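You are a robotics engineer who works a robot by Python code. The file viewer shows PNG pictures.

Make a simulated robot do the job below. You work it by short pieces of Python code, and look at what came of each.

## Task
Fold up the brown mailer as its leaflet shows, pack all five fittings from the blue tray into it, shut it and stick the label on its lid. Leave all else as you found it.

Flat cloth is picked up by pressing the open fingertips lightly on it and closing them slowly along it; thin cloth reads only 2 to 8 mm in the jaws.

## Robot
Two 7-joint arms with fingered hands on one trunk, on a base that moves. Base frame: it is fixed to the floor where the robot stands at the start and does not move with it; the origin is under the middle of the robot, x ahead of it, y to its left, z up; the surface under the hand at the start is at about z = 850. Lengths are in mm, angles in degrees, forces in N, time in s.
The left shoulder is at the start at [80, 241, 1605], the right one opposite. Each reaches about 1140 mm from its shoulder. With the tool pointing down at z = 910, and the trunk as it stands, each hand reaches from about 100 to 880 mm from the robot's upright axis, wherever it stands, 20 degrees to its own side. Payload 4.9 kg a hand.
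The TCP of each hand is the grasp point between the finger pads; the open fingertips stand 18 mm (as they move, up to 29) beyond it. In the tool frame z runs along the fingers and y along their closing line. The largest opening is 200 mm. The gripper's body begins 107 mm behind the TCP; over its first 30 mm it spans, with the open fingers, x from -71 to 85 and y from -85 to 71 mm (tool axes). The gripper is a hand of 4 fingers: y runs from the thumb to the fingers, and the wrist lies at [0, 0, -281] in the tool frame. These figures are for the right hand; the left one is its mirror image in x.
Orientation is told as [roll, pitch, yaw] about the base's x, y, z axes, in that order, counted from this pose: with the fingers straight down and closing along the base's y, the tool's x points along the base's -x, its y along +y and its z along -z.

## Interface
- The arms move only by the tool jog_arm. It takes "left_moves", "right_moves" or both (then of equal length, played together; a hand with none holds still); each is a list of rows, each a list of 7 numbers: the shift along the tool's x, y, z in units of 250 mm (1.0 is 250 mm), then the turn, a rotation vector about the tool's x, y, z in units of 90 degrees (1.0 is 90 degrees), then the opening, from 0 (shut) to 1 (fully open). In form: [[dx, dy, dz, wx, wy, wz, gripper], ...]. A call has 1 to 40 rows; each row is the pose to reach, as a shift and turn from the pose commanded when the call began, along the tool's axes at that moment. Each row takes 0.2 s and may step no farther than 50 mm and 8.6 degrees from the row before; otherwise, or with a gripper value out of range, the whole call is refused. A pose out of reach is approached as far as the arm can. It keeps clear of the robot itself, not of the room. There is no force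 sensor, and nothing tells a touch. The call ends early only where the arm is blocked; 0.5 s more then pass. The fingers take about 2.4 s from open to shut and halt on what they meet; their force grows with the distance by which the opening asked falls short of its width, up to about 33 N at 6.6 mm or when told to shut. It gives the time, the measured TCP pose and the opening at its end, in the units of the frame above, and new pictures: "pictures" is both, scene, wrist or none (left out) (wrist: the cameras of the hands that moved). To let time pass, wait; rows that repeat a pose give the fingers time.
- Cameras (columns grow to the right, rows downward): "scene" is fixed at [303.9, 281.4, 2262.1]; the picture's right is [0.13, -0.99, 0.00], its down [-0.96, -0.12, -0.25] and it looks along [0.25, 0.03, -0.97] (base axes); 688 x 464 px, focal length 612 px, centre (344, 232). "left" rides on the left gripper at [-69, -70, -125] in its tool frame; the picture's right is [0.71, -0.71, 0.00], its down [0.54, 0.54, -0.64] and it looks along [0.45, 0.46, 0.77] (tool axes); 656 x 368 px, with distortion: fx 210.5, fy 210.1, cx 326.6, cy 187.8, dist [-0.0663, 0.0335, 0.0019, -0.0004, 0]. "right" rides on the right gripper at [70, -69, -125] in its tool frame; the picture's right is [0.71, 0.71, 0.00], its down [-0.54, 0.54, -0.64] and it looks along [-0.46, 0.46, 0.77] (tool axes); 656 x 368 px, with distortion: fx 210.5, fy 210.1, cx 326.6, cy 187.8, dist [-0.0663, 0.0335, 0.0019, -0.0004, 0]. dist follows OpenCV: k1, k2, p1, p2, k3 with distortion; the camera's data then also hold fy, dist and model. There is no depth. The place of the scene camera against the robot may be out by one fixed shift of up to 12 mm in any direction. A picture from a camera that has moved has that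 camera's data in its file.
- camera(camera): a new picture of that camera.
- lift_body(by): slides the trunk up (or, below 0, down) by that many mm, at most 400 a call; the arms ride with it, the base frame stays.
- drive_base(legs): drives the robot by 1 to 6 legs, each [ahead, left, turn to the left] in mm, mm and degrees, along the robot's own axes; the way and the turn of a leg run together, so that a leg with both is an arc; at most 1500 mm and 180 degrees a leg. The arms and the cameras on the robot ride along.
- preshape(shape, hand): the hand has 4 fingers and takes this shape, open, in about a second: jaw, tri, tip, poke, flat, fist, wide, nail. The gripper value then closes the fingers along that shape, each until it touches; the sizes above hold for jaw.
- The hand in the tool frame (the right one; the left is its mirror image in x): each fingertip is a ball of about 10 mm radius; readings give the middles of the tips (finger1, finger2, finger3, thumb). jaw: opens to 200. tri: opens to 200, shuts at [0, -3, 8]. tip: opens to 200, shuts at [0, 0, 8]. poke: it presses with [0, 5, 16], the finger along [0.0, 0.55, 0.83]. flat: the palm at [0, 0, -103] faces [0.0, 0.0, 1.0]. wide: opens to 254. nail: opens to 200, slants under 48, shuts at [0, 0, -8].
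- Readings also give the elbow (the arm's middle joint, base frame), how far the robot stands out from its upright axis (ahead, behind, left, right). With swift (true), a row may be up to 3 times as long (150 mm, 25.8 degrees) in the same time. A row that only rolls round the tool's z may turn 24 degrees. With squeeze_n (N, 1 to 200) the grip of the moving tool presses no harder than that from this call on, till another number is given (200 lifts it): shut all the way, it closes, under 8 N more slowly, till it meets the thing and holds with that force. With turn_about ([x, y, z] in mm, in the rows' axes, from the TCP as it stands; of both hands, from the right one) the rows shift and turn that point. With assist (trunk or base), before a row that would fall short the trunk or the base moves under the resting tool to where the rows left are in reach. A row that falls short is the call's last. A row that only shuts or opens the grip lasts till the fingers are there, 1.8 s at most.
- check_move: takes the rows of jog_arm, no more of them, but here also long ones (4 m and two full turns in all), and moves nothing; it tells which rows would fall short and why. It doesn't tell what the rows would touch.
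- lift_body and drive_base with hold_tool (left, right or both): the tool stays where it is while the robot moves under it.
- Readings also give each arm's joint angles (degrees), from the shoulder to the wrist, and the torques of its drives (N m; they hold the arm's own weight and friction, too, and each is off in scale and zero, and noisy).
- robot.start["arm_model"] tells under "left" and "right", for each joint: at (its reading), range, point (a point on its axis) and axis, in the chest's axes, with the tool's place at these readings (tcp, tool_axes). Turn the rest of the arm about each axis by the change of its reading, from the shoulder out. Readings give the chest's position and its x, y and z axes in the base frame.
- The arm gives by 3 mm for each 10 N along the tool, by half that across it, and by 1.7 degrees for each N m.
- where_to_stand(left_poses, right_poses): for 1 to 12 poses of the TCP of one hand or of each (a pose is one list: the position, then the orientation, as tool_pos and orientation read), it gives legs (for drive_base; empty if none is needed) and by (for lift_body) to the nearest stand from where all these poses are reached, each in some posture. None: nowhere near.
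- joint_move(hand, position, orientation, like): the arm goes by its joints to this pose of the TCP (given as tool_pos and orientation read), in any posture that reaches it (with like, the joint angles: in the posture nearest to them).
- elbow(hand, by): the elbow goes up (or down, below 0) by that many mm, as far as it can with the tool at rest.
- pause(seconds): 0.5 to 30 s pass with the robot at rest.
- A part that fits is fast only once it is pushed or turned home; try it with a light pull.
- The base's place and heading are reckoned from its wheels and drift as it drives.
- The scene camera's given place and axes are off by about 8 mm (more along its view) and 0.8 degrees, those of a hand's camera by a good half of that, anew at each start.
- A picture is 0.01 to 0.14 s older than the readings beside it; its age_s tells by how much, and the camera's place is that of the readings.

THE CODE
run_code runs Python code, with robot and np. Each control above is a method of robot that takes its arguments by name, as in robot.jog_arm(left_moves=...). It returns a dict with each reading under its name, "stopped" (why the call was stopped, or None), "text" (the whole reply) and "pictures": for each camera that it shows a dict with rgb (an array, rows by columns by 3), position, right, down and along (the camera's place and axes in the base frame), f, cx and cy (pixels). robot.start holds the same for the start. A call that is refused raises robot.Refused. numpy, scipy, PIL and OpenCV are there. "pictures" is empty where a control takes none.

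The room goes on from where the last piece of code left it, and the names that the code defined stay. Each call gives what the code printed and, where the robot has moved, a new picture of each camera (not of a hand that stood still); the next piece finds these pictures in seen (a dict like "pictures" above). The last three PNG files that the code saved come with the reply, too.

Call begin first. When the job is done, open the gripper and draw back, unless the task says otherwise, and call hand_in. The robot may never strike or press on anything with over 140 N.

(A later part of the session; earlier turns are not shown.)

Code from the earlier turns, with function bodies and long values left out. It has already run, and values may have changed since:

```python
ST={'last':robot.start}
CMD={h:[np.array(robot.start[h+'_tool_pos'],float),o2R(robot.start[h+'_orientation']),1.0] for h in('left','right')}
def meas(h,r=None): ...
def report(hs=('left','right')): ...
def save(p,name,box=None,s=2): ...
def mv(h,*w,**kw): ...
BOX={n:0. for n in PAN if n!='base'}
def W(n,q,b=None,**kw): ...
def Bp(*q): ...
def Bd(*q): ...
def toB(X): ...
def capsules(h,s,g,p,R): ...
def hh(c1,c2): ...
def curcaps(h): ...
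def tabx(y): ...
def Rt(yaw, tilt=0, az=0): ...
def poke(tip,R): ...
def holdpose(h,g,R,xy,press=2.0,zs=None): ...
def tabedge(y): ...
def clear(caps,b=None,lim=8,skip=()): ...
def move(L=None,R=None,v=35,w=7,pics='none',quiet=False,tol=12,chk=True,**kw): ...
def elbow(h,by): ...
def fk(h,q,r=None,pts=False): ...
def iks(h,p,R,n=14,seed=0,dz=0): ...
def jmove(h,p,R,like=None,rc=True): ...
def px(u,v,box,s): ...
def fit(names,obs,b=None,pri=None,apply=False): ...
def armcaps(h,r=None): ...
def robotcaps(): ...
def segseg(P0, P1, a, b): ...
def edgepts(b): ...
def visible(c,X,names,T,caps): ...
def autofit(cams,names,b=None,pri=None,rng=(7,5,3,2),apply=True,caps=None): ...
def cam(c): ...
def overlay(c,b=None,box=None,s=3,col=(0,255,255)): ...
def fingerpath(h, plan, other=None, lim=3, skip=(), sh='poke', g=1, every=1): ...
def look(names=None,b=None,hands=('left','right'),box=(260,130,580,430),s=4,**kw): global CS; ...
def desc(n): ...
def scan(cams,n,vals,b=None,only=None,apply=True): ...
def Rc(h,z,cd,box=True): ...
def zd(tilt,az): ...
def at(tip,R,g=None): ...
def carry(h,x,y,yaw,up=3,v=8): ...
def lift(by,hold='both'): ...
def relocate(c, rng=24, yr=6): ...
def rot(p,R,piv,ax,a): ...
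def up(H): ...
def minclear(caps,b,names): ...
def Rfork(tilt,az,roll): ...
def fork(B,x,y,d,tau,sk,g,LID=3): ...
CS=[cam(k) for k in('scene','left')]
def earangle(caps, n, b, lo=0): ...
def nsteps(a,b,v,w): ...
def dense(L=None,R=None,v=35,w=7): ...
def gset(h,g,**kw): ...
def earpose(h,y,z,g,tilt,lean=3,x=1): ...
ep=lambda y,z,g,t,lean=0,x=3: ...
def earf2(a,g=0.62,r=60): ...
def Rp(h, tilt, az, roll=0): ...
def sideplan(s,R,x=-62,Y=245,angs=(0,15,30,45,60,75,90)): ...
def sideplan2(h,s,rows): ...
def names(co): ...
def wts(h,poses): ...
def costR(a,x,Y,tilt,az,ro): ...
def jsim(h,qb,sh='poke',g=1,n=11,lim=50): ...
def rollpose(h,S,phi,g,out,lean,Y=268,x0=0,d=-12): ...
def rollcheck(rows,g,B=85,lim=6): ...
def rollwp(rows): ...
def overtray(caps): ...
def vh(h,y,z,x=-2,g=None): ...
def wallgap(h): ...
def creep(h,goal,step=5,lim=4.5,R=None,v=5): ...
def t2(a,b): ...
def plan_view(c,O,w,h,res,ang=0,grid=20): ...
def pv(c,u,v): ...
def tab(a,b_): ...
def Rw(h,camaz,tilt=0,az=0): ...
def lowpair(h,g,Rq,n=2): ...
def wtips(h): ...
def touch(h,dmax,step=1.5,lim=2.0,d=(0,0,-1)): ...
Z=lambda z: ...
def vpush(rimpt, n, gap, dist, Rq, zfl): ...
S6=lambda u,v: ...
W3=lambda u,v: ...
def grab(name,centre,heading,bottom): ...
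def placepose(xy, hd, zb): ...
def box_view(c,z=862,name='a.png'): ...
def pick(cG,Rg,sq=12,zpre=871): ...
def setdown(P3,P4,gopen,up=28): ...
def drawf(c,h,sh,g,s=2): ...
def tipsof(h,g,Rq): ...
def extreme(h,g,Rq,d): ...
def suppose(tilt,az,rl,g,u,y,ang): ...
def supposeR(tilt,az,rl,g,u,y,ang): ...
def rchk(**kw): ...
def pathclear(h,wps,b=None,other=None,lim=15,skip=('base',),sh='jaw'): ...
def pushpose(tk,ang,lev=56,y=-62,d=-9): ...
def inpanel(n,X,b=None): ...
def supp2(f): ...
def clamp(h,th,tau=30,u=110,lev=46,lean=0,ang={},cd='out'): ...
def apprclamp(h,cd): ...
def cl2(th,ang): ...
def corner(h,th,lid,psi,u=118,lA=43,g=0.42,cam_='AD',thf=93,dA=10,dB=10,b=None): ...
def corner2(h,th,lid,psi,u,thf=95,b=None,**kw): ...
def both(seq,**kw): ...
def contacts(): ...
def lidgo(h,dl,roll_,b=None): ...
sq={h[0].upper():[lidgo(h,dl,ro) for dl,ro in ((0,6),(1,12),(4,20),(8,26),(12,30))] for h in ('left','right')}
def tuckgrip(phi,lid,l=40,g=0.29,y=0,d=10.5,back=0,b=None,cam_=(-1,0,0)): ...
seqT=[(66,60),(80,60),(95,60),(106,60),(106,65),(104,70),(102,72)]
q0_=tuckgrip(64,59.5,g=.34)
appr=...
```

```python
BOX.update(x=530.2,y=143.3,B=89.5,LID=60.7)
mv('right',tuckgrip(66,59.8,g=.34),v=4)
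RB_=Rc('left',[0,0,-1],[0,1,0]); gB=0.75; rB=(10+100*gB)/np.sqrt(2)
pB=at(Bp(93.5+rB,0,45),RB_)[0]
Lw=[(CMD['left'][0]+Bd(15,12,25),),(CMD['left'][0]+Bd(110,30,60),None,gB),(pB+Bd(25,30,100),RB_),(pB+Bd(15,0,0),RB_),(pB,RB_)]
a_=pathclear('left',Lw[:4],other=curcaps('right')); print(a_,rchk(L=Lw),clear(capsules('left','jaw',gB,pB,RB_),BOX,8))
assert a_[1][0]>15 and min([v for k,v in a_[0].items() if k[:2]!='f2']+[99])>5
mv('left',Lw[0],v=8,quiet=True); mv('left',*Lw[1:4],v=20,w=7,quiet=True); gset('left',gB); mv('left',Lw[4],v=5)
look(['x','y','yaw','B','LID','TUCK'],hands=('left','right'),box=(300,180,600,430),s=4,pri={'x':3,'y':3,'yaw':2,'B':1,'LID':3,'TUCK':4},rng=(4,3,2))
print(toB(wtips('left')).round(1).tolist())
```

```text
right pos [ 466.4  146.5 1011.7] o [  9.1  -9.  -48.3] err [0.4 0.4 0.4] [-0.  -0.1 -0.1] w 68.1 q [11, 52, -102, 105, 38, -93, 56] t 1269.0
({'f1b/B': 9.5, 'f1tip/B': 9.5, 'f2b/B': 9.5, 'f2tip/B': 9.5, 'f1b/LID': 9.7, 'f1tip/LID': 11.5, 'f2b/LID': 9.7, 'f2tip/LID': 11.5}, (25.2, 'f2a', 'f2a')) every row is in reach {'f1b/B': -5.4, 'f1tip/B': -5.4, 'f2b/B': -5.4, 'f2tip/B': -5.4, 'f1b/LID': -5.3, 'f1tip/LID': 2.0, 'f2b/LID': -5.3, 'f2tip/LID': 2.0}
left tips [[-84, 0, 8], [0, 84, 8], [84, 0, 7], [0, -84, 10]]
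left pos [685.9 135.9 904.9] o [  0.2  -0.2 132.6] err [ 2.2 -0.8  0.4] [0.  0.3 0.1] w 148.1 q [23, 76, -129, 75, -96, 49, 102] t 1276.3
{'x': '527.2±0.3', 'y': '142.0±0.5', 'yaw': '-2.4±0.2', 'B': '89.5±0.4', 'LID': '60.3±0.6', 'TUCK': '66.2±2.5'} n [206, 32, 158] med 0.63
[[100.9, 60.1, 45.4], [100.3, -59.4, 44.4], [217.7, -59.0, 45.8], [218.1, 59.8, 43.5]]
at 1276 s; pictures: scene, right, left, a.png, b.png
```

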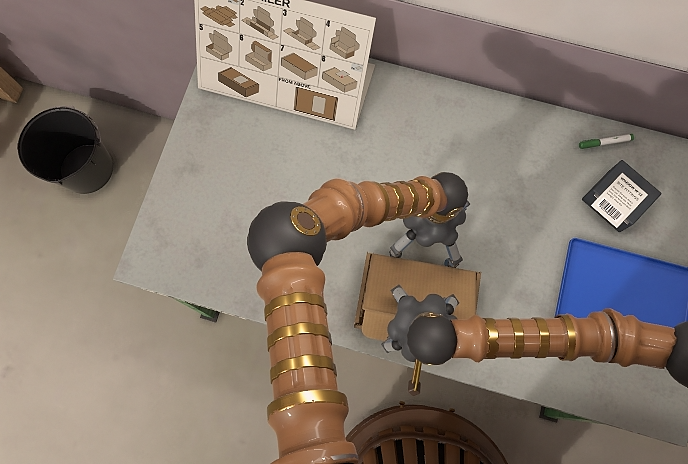

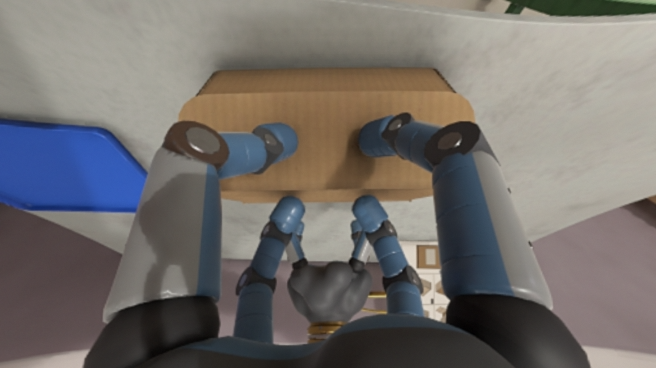

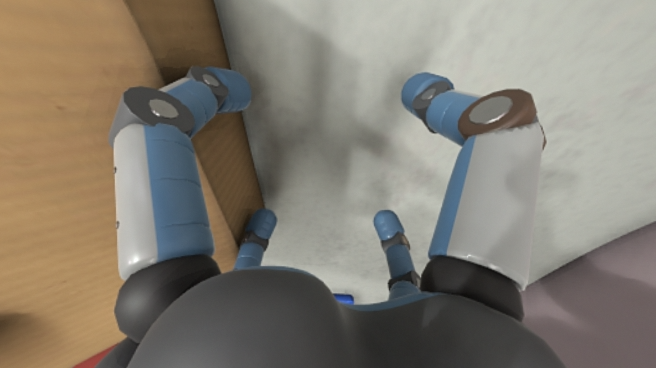

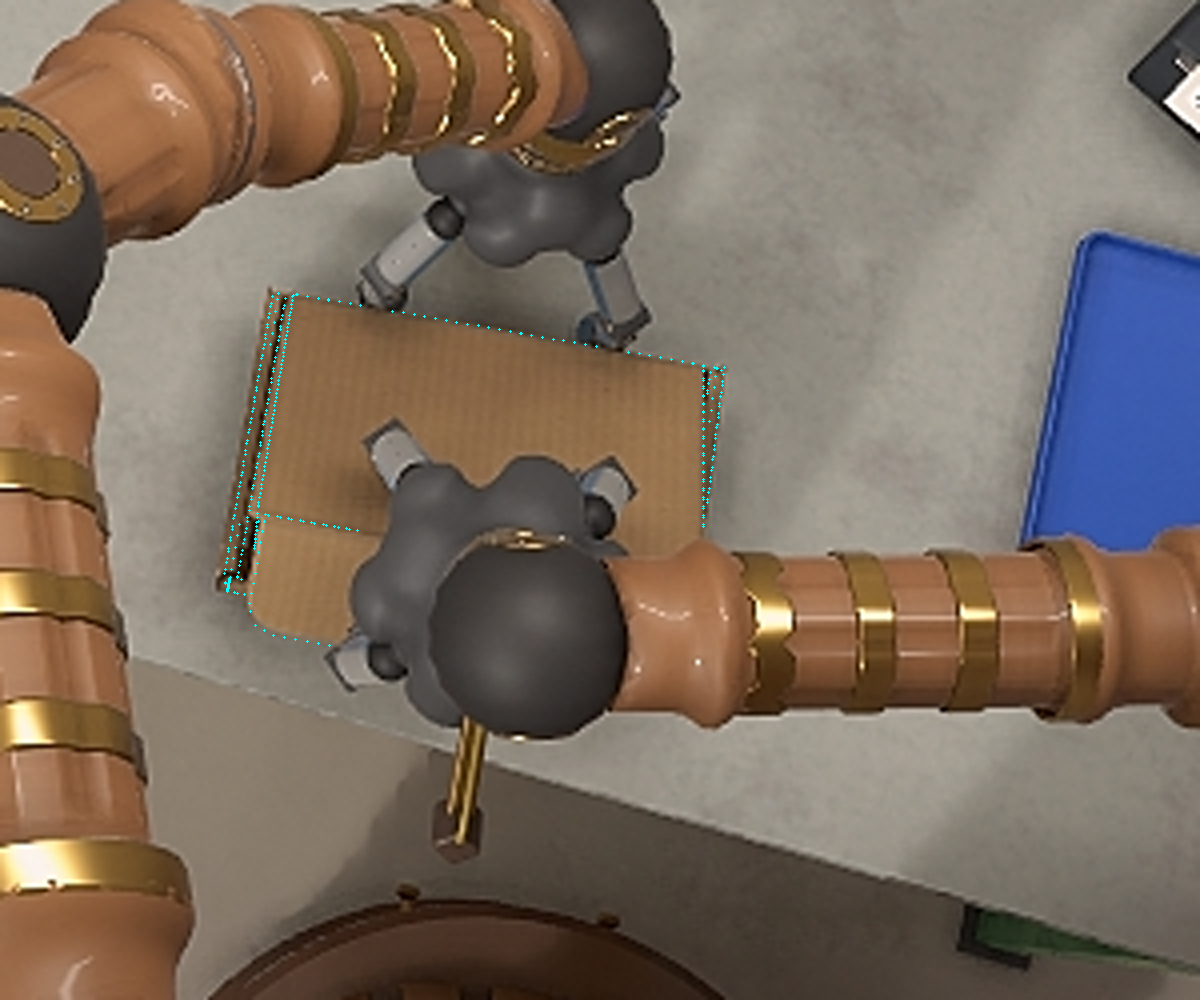

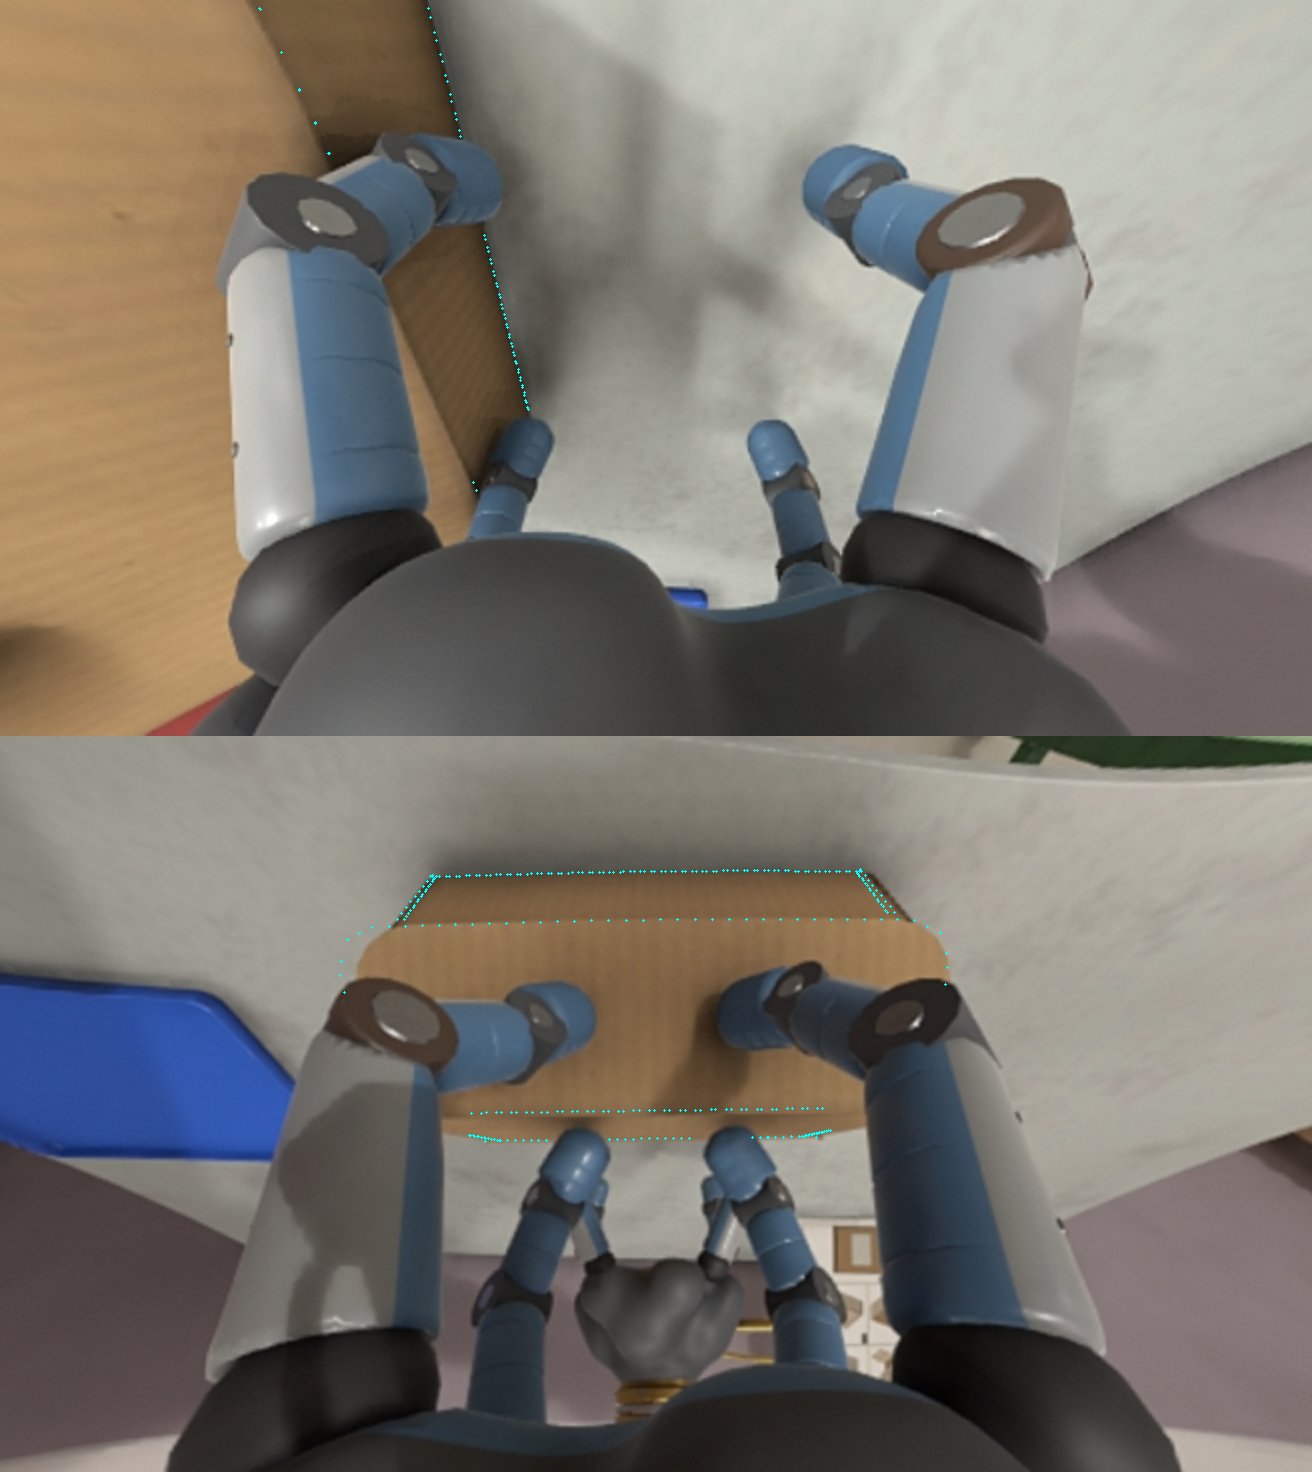

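```python
BOX.update(x=527.5,y=143,B=89.5,LID=60.3)
mv('right',*[tuckgrip(ph,59.5,l=42,g=.34,d=10) for ph in (68,76,84,92,100,108)],v=4,w=2.5); report(['left'])
look(['x','y','yaw','B','LID','TUCK'],dict(TUCK=103),hands=('left','right'),box=(300,180,600,430),s=4,pri={'x':3,'y':3,'yaw':2,'B':1,'LID':3,'TUCK':8},rng=(6,4,3,2))
save(CS[2],'a.png',(160,50,500,230),4)
print('tuck tip',toB(W('TUCK',(388,0,0))).round(1),inpanel('TUCK',wtips('right')[0]).round(1),inpanel('LID',wtips('right')[1]).round(1))
```

```text
right pos [474.3 147.3 995.5] o [ 19.9 -18.8 -50.6] err [-4.2  2.3  0.9] [0.  0.4 0.1] w 68.8 q [8, 52, -109, 106, 22, -94, 64] t 1279.1
left pos [685.7 135.9 904.9] o [2.000e-01 1.000e-01 1.327e+02] err [ 2.  -0.8  0.4] [-0.2  0.1  0.2] w 149.9 q [23, 76, -129, 75, -96, 49, 102] t 1279.1
{'x': '525.3±0.3', 'y': '142.8±0.4', 'yaw': '-2.5±0.2', 'B': '89.7±0.4', 'LID': '62.7±0.5', 'TUCK': '109.3±0.8'} n [274, 32, 182] med 0.64
tuck tip [-68.7   0.   82.8] [349.3  33.  -12.4] [282.6  33.  -16.9]
at 1279 s; pictures: scene, right, b.png, a.png
```

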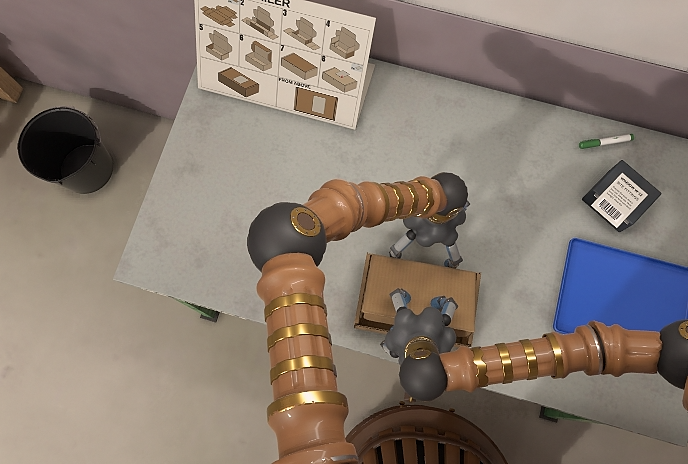

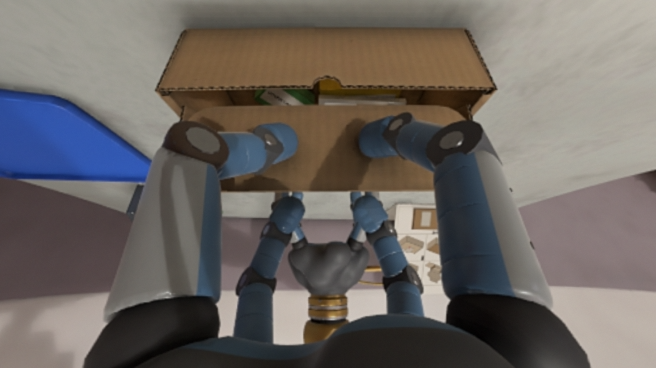

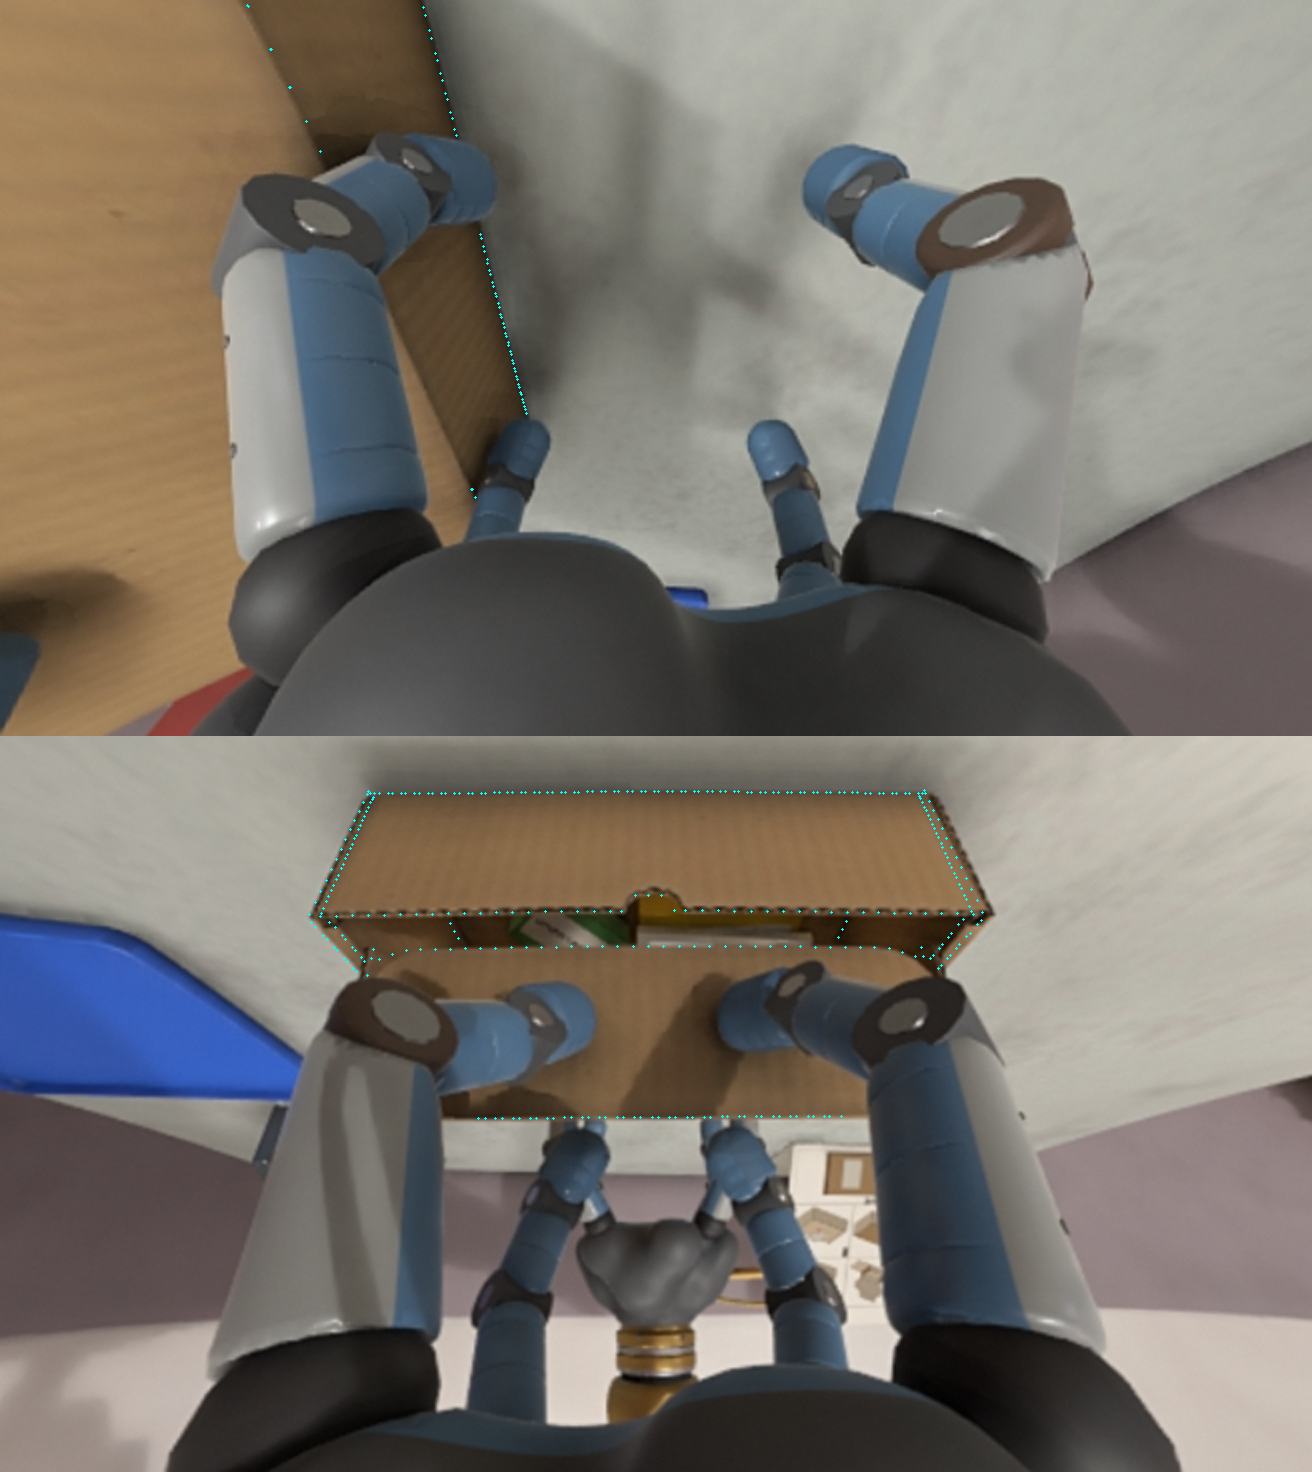

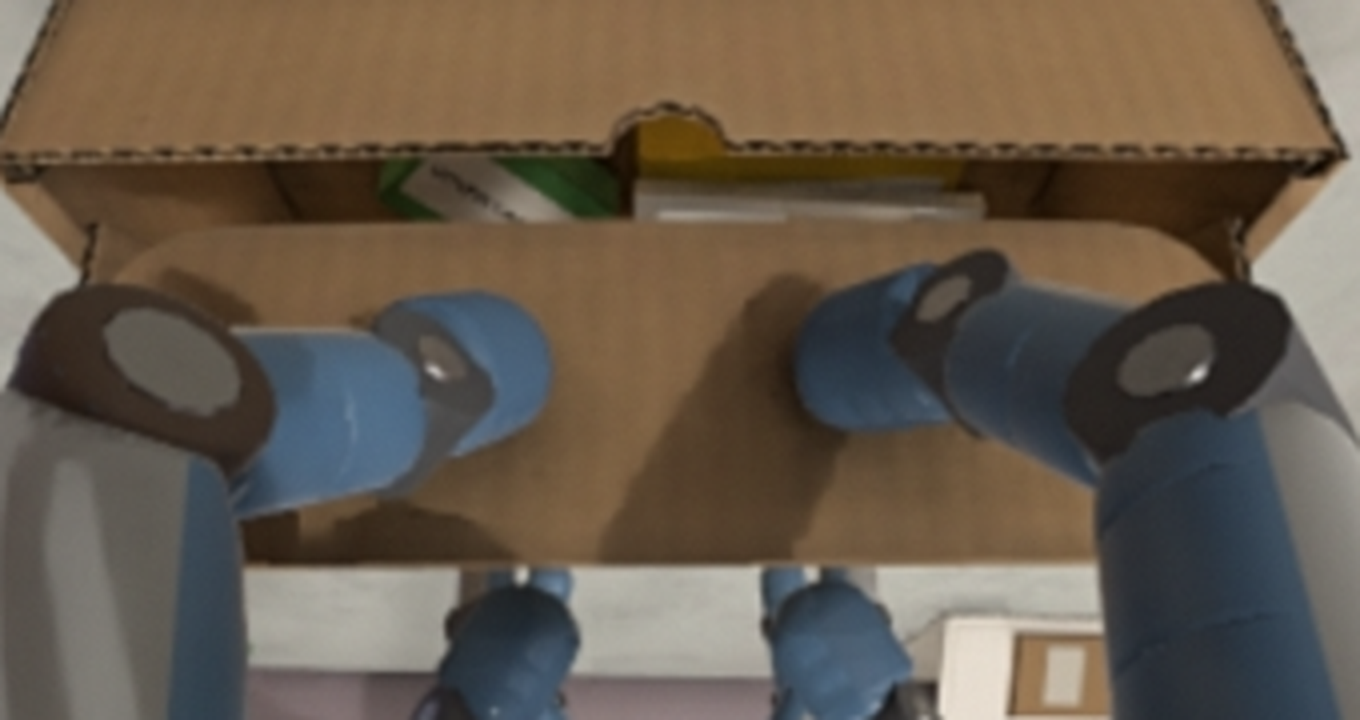

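```python
BOX.update(x=525.8,y=142.9,B=89.6)
sqT=[tuckgrip(ph,l_,l=le,g=.34,d=10.5) for ph,l_,le in ((107,63.5,38),(105,67,36),(102,71,35),(99,75,34))]
print(clear(capsules('right','jaw',.34,*sqT[-1][:2]),{**BOX,'LID':75,'TUCK':99},8))
mv('right',*sqT,v=4,w=2.5)
look(['x','y','yaw','B','LID','TUCK'],dict(LID=75,TUCK=99),hands=('left','right'),box=(300,180,600,430),s=4,pri={'x':3,'y':3,'yaw':2,'B':1,'LID':3,'TUCK':8},rng=(4,3,2))
save(CS[2],'a.png',(130,50,530,230),3.4)
print('tuck tip',toB(W('TUCK',(388,0,0))).round(1),inpanel('TUCK',wtips('right')[0]).round(1),inpanel('LID',wtips('right')[1]).round(1))
```

```text
{'f1tip/F': 0.5, 'thtip/F': 0.5, 'f2tip/LID': -0.4, 'f3tip/LID': -0.4, 'f1tip/TUCK': -0.4, 'thtip/TUCK': -0.5}
right pos [462.3 145.2 964.5] o [ 23.8 -22.3 -52. ] err [-0.8 -0.5  1.4] [-0.3 -0.3  0.2] w 68.9 q [6, 50, -114, 103, 16, -94, 68] t 1281.8
{'x': '524.6±0.3', 'y': '143.3±0.4', 'yaw': '-2.5±0.2', 'B': '89.6±0.4', 'LID': '74.8±0.6', 'TUCK': '102.7±1.1'} n [285, 31, 107] med 0.77
tuck tip [-74.1   0.   51.7] [350.5  30.  -12.5] [280.4  30.  -11.3]
at 1282 s; pictures: scene, right, b.png, a.png
```

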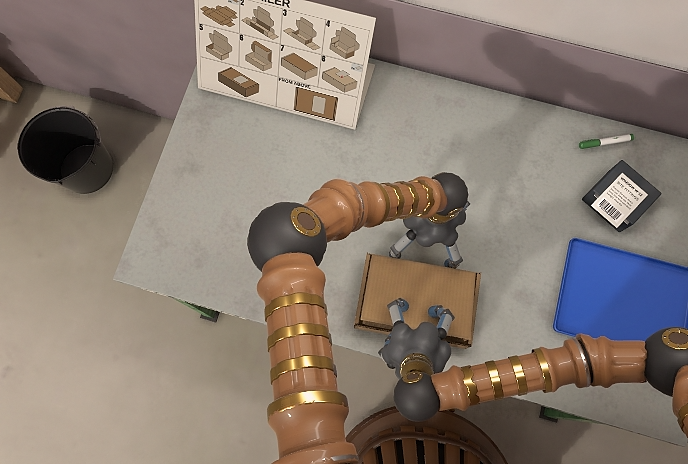

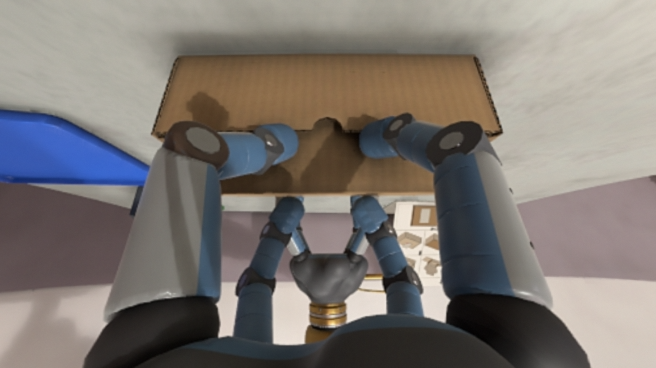

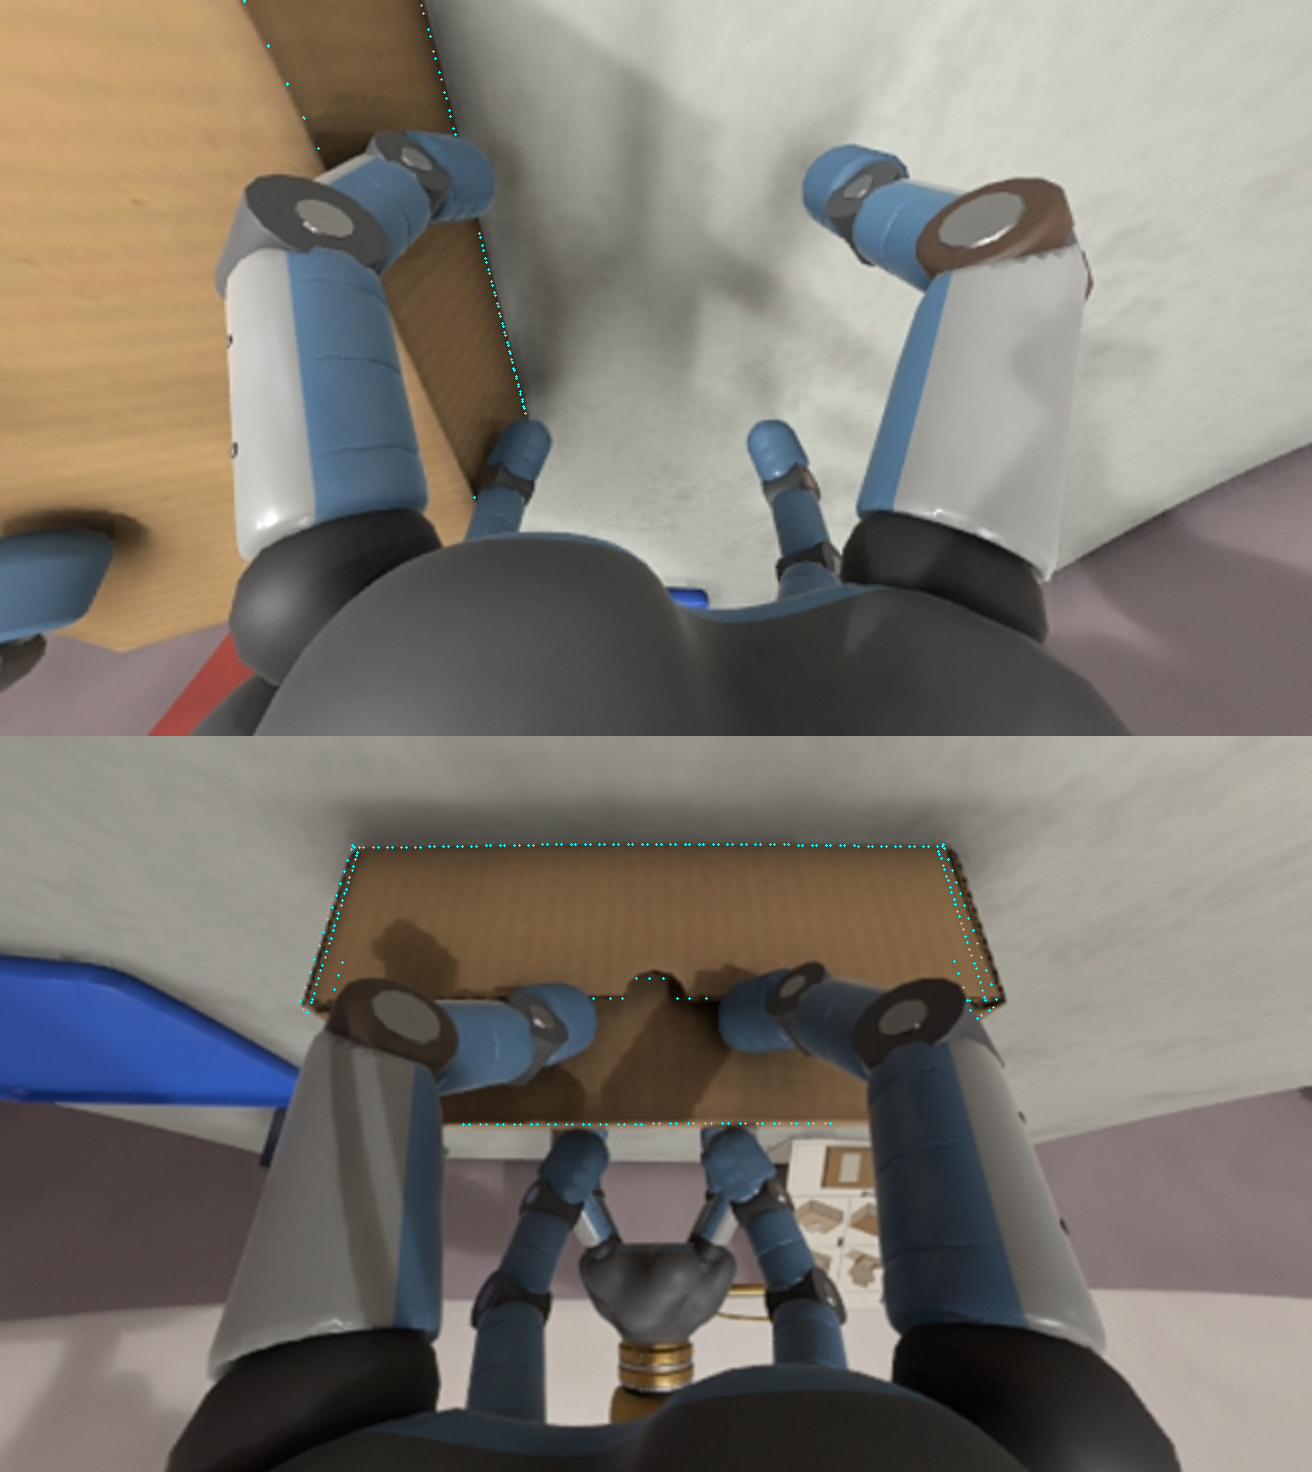

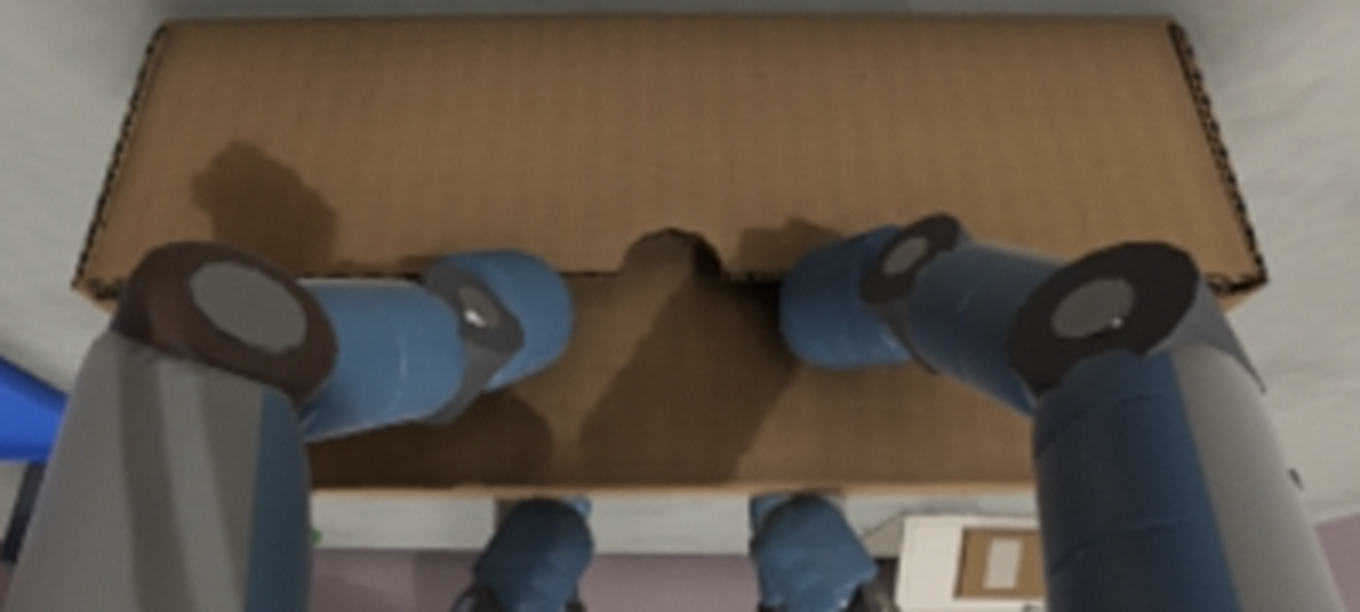

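```python
BOX.update(x=525.2,y=143.1,LID=75,TUCK=100)
def closep(lid,back): return tuckgrip(99,lid,l=34,g=.34,d=11,back=back)
sqT=[closep(75,10),closep(75,25),closep(78,38),closep(82,48),closep(86,54)]
for q_,l_ in zip(sqT,(75,75,78,82,86)): print(l_,round(np.degrees(np.arccos(-q_[1][2,2]))),clear(capsules('right','jaw',.34,*q_[:2]),{**BOX,'LID':l_,'TUCK':95},8),hh(capsules('right','jaw',.34,*q_[:2]),curcaps('left'))[0])
mv('right',*sqT,v=4,w=3.5)
look(['x','y','yaw','B','LID'],dict(LID=86,TUCK=92),hands=('left','right'),box=(300,180,600,430),s=4,pri={'x':3,'y':3,'yaw':2,'B':1,'LID':3},rng=(4,3,2))
print(toB(wtips('right')).round(1).tolist())
```

```text
75 23 {'f2tip/LID': 0.1, 'f3tip/LID': 0.1, 'f1tip/TUCK': 4.3, 'thtip/TUCK': 4.3} 106.3
75 8 {'f2tip/LID': 0.1, 'f3tip/LID': 0.1} 101.1
78 2 {'f2tip/LID': 0.1, 'f3tip/LID': 0.1} 97.6
82 8 {'f2tip/LID': 0.1, 'f3tip/LID': 0.1} 82.6
86 10 {'f2tip/LID': 0.1, 'f3tip/LID': 0.1} 75.9
right pos [457.2 147.1 966.4] o [ -7.2   7.3 -47.6] err [0.3 1.  2.1] [ 0.1 -0.1  0.4] w 67.2 q [10, 49, -95, 90, 59, -87, 39] t 1285.3
{'x': '526.3±0.5', 'y': '141.1±0.5', 'yaw': '-2.7±0.3', 'B': '90.8±0.6', 'LID': '87.7±1.3'} n [222, 32, 53] med 0.76
[[-102.6, 33.4, 110.7], [-40.3, 33.6, 101.0], [-39.5, -27.6, 101.6], [-100.8, -29.4, 111.2]]
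at 1285 s; pictures: scene, right, a.png, b.png
```

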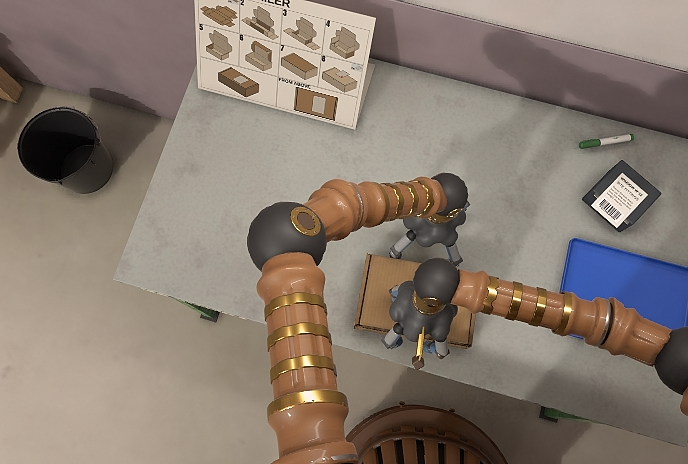

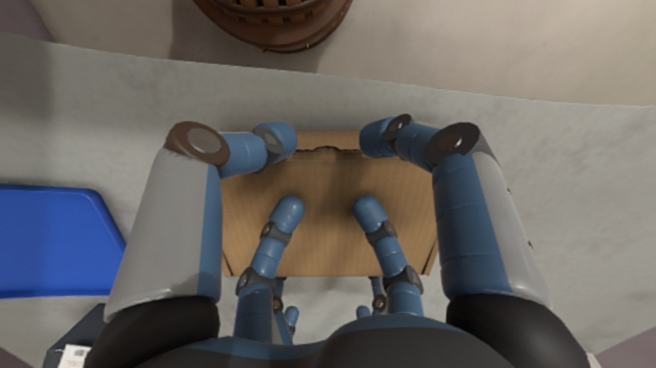

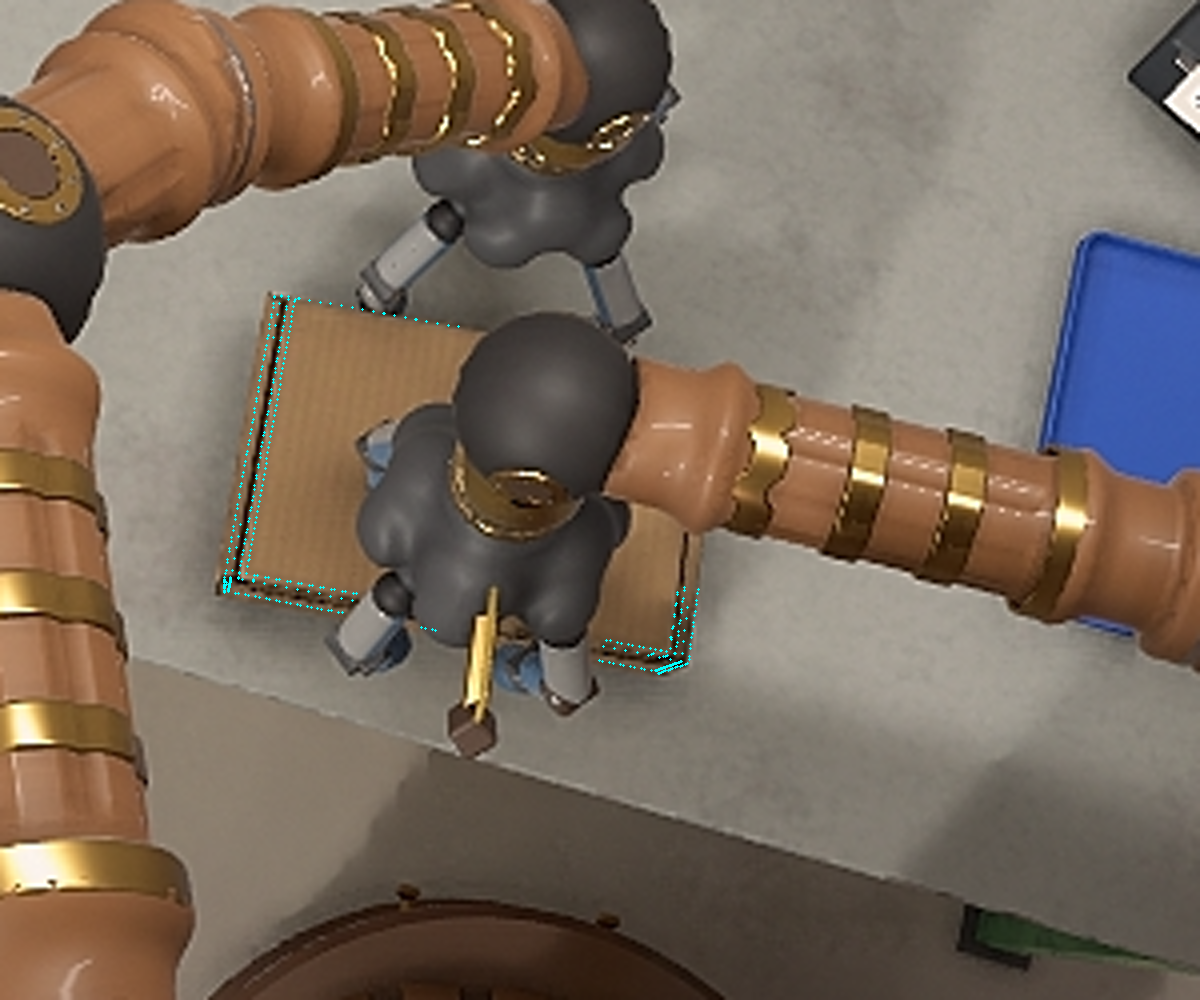

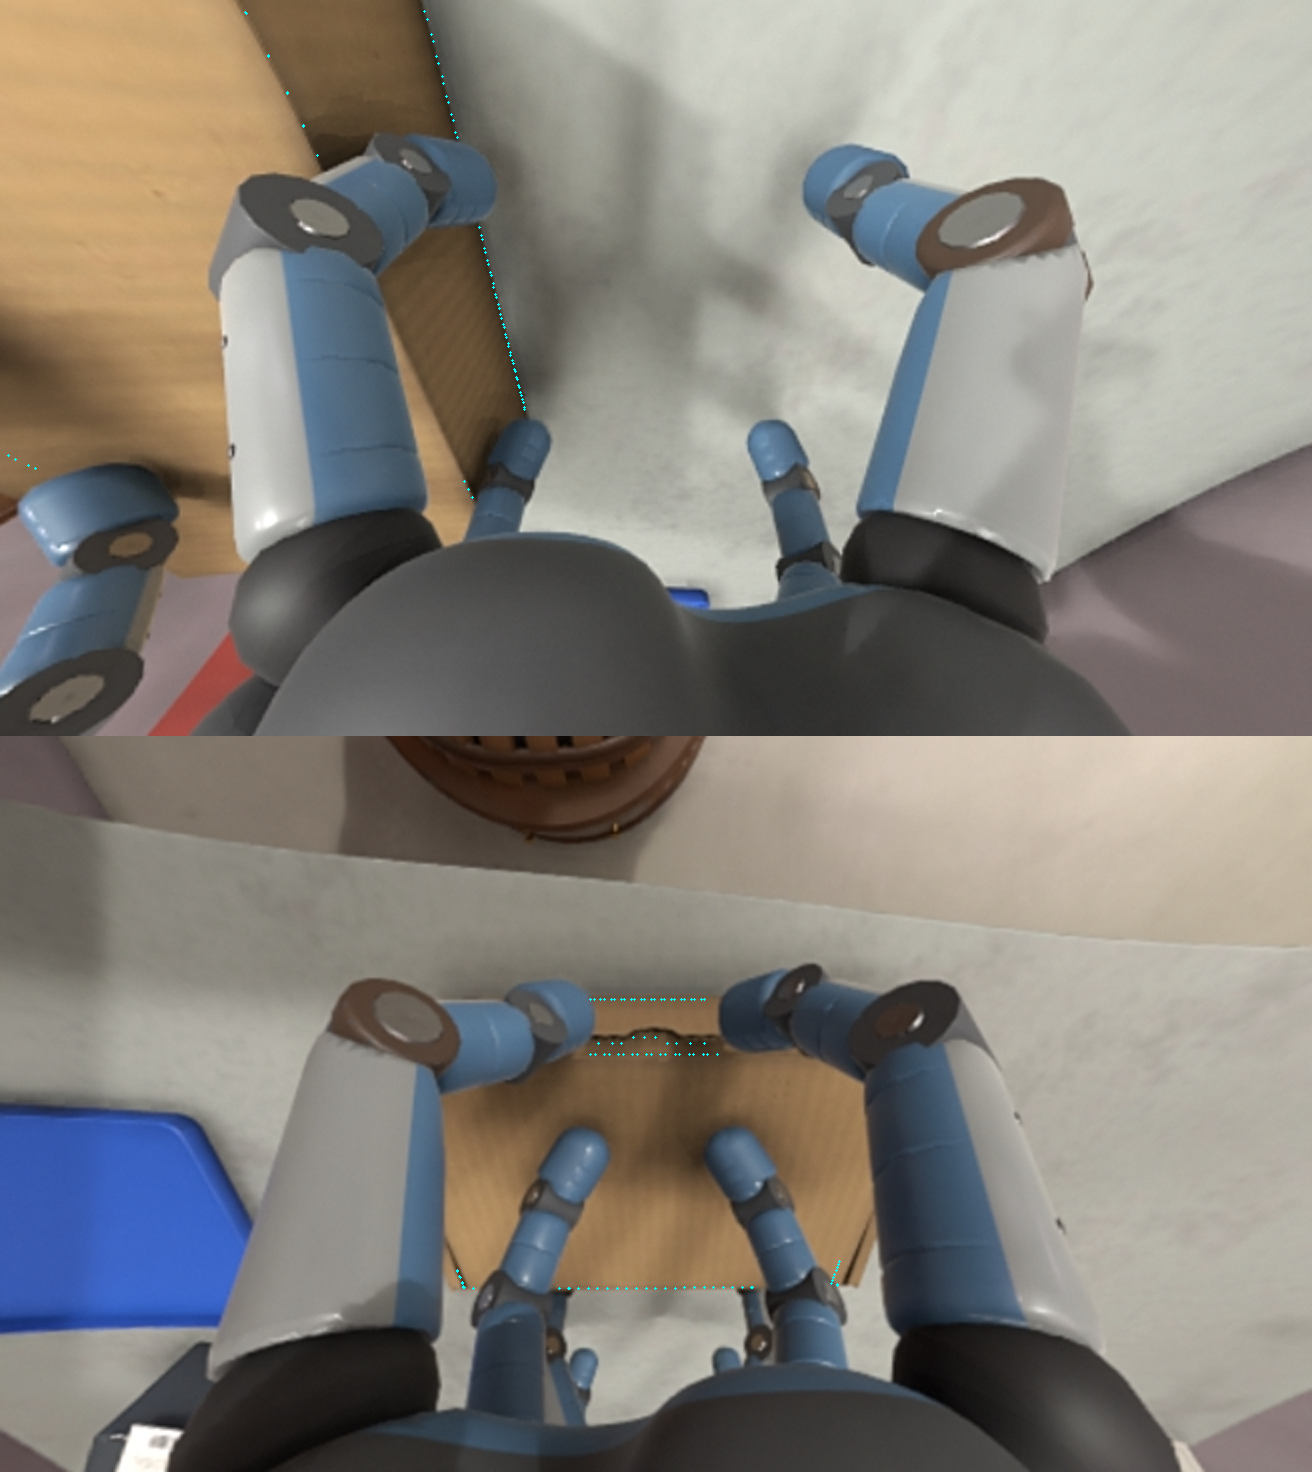

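```python
BOX.update(x=525.3,y=142.8,yaw=-2.5,B=89.7)
log=[]
for i in range(12):
    mv('right',(CMD['right'][0]-Z(1.5),),quiet=True,tol=30); e=meas('right')[0][2]-CMD['right'][0][2]; zt=toB(wtips('right'))[1:3,2].mean(); log.append((round(e,1),round(zt,1)))
    if e>4.2 or zt<87: break
print(log)
ST['last']=robot.pause(seconds=8)
mv('left',(CMD['left'][0]+Bd(25,0,0),),(CMD['left'][0]+Bd(50,60,90),),v=12,quiet=True)
look(hands=('left','right'),b=dict(LID=90,TUCK=90),box=(300,180,600,430),s=4)
print(toB(wtips('right')).round(1).tolist())
```

```text
[(np.float64(1.4), np.float64(99.7)), (np.float64(1.6), np.float64(98.3)), (np.float64(1.0), np.float64(96.1)), (np.float64(1.0), np.float64(94.6)), (np.float64(0.7), np.float64(93.2)), (np.float64(1.5), np.float64(91.8)), (np.float64(1.3), np.float64(89.9)), (np.float64(0.9), np.float64(88.1)), (np.float64(1.3), np.float64(86.9))]
[[-100.5, 32.0, 96.0], [-38.6, 32.2, 87.4], [-38.1, -30.1, 86.5], [-99.3, -30.8, 96.8]]
at 1301 s; pictures: scene, right, left, a.png, b.png
```

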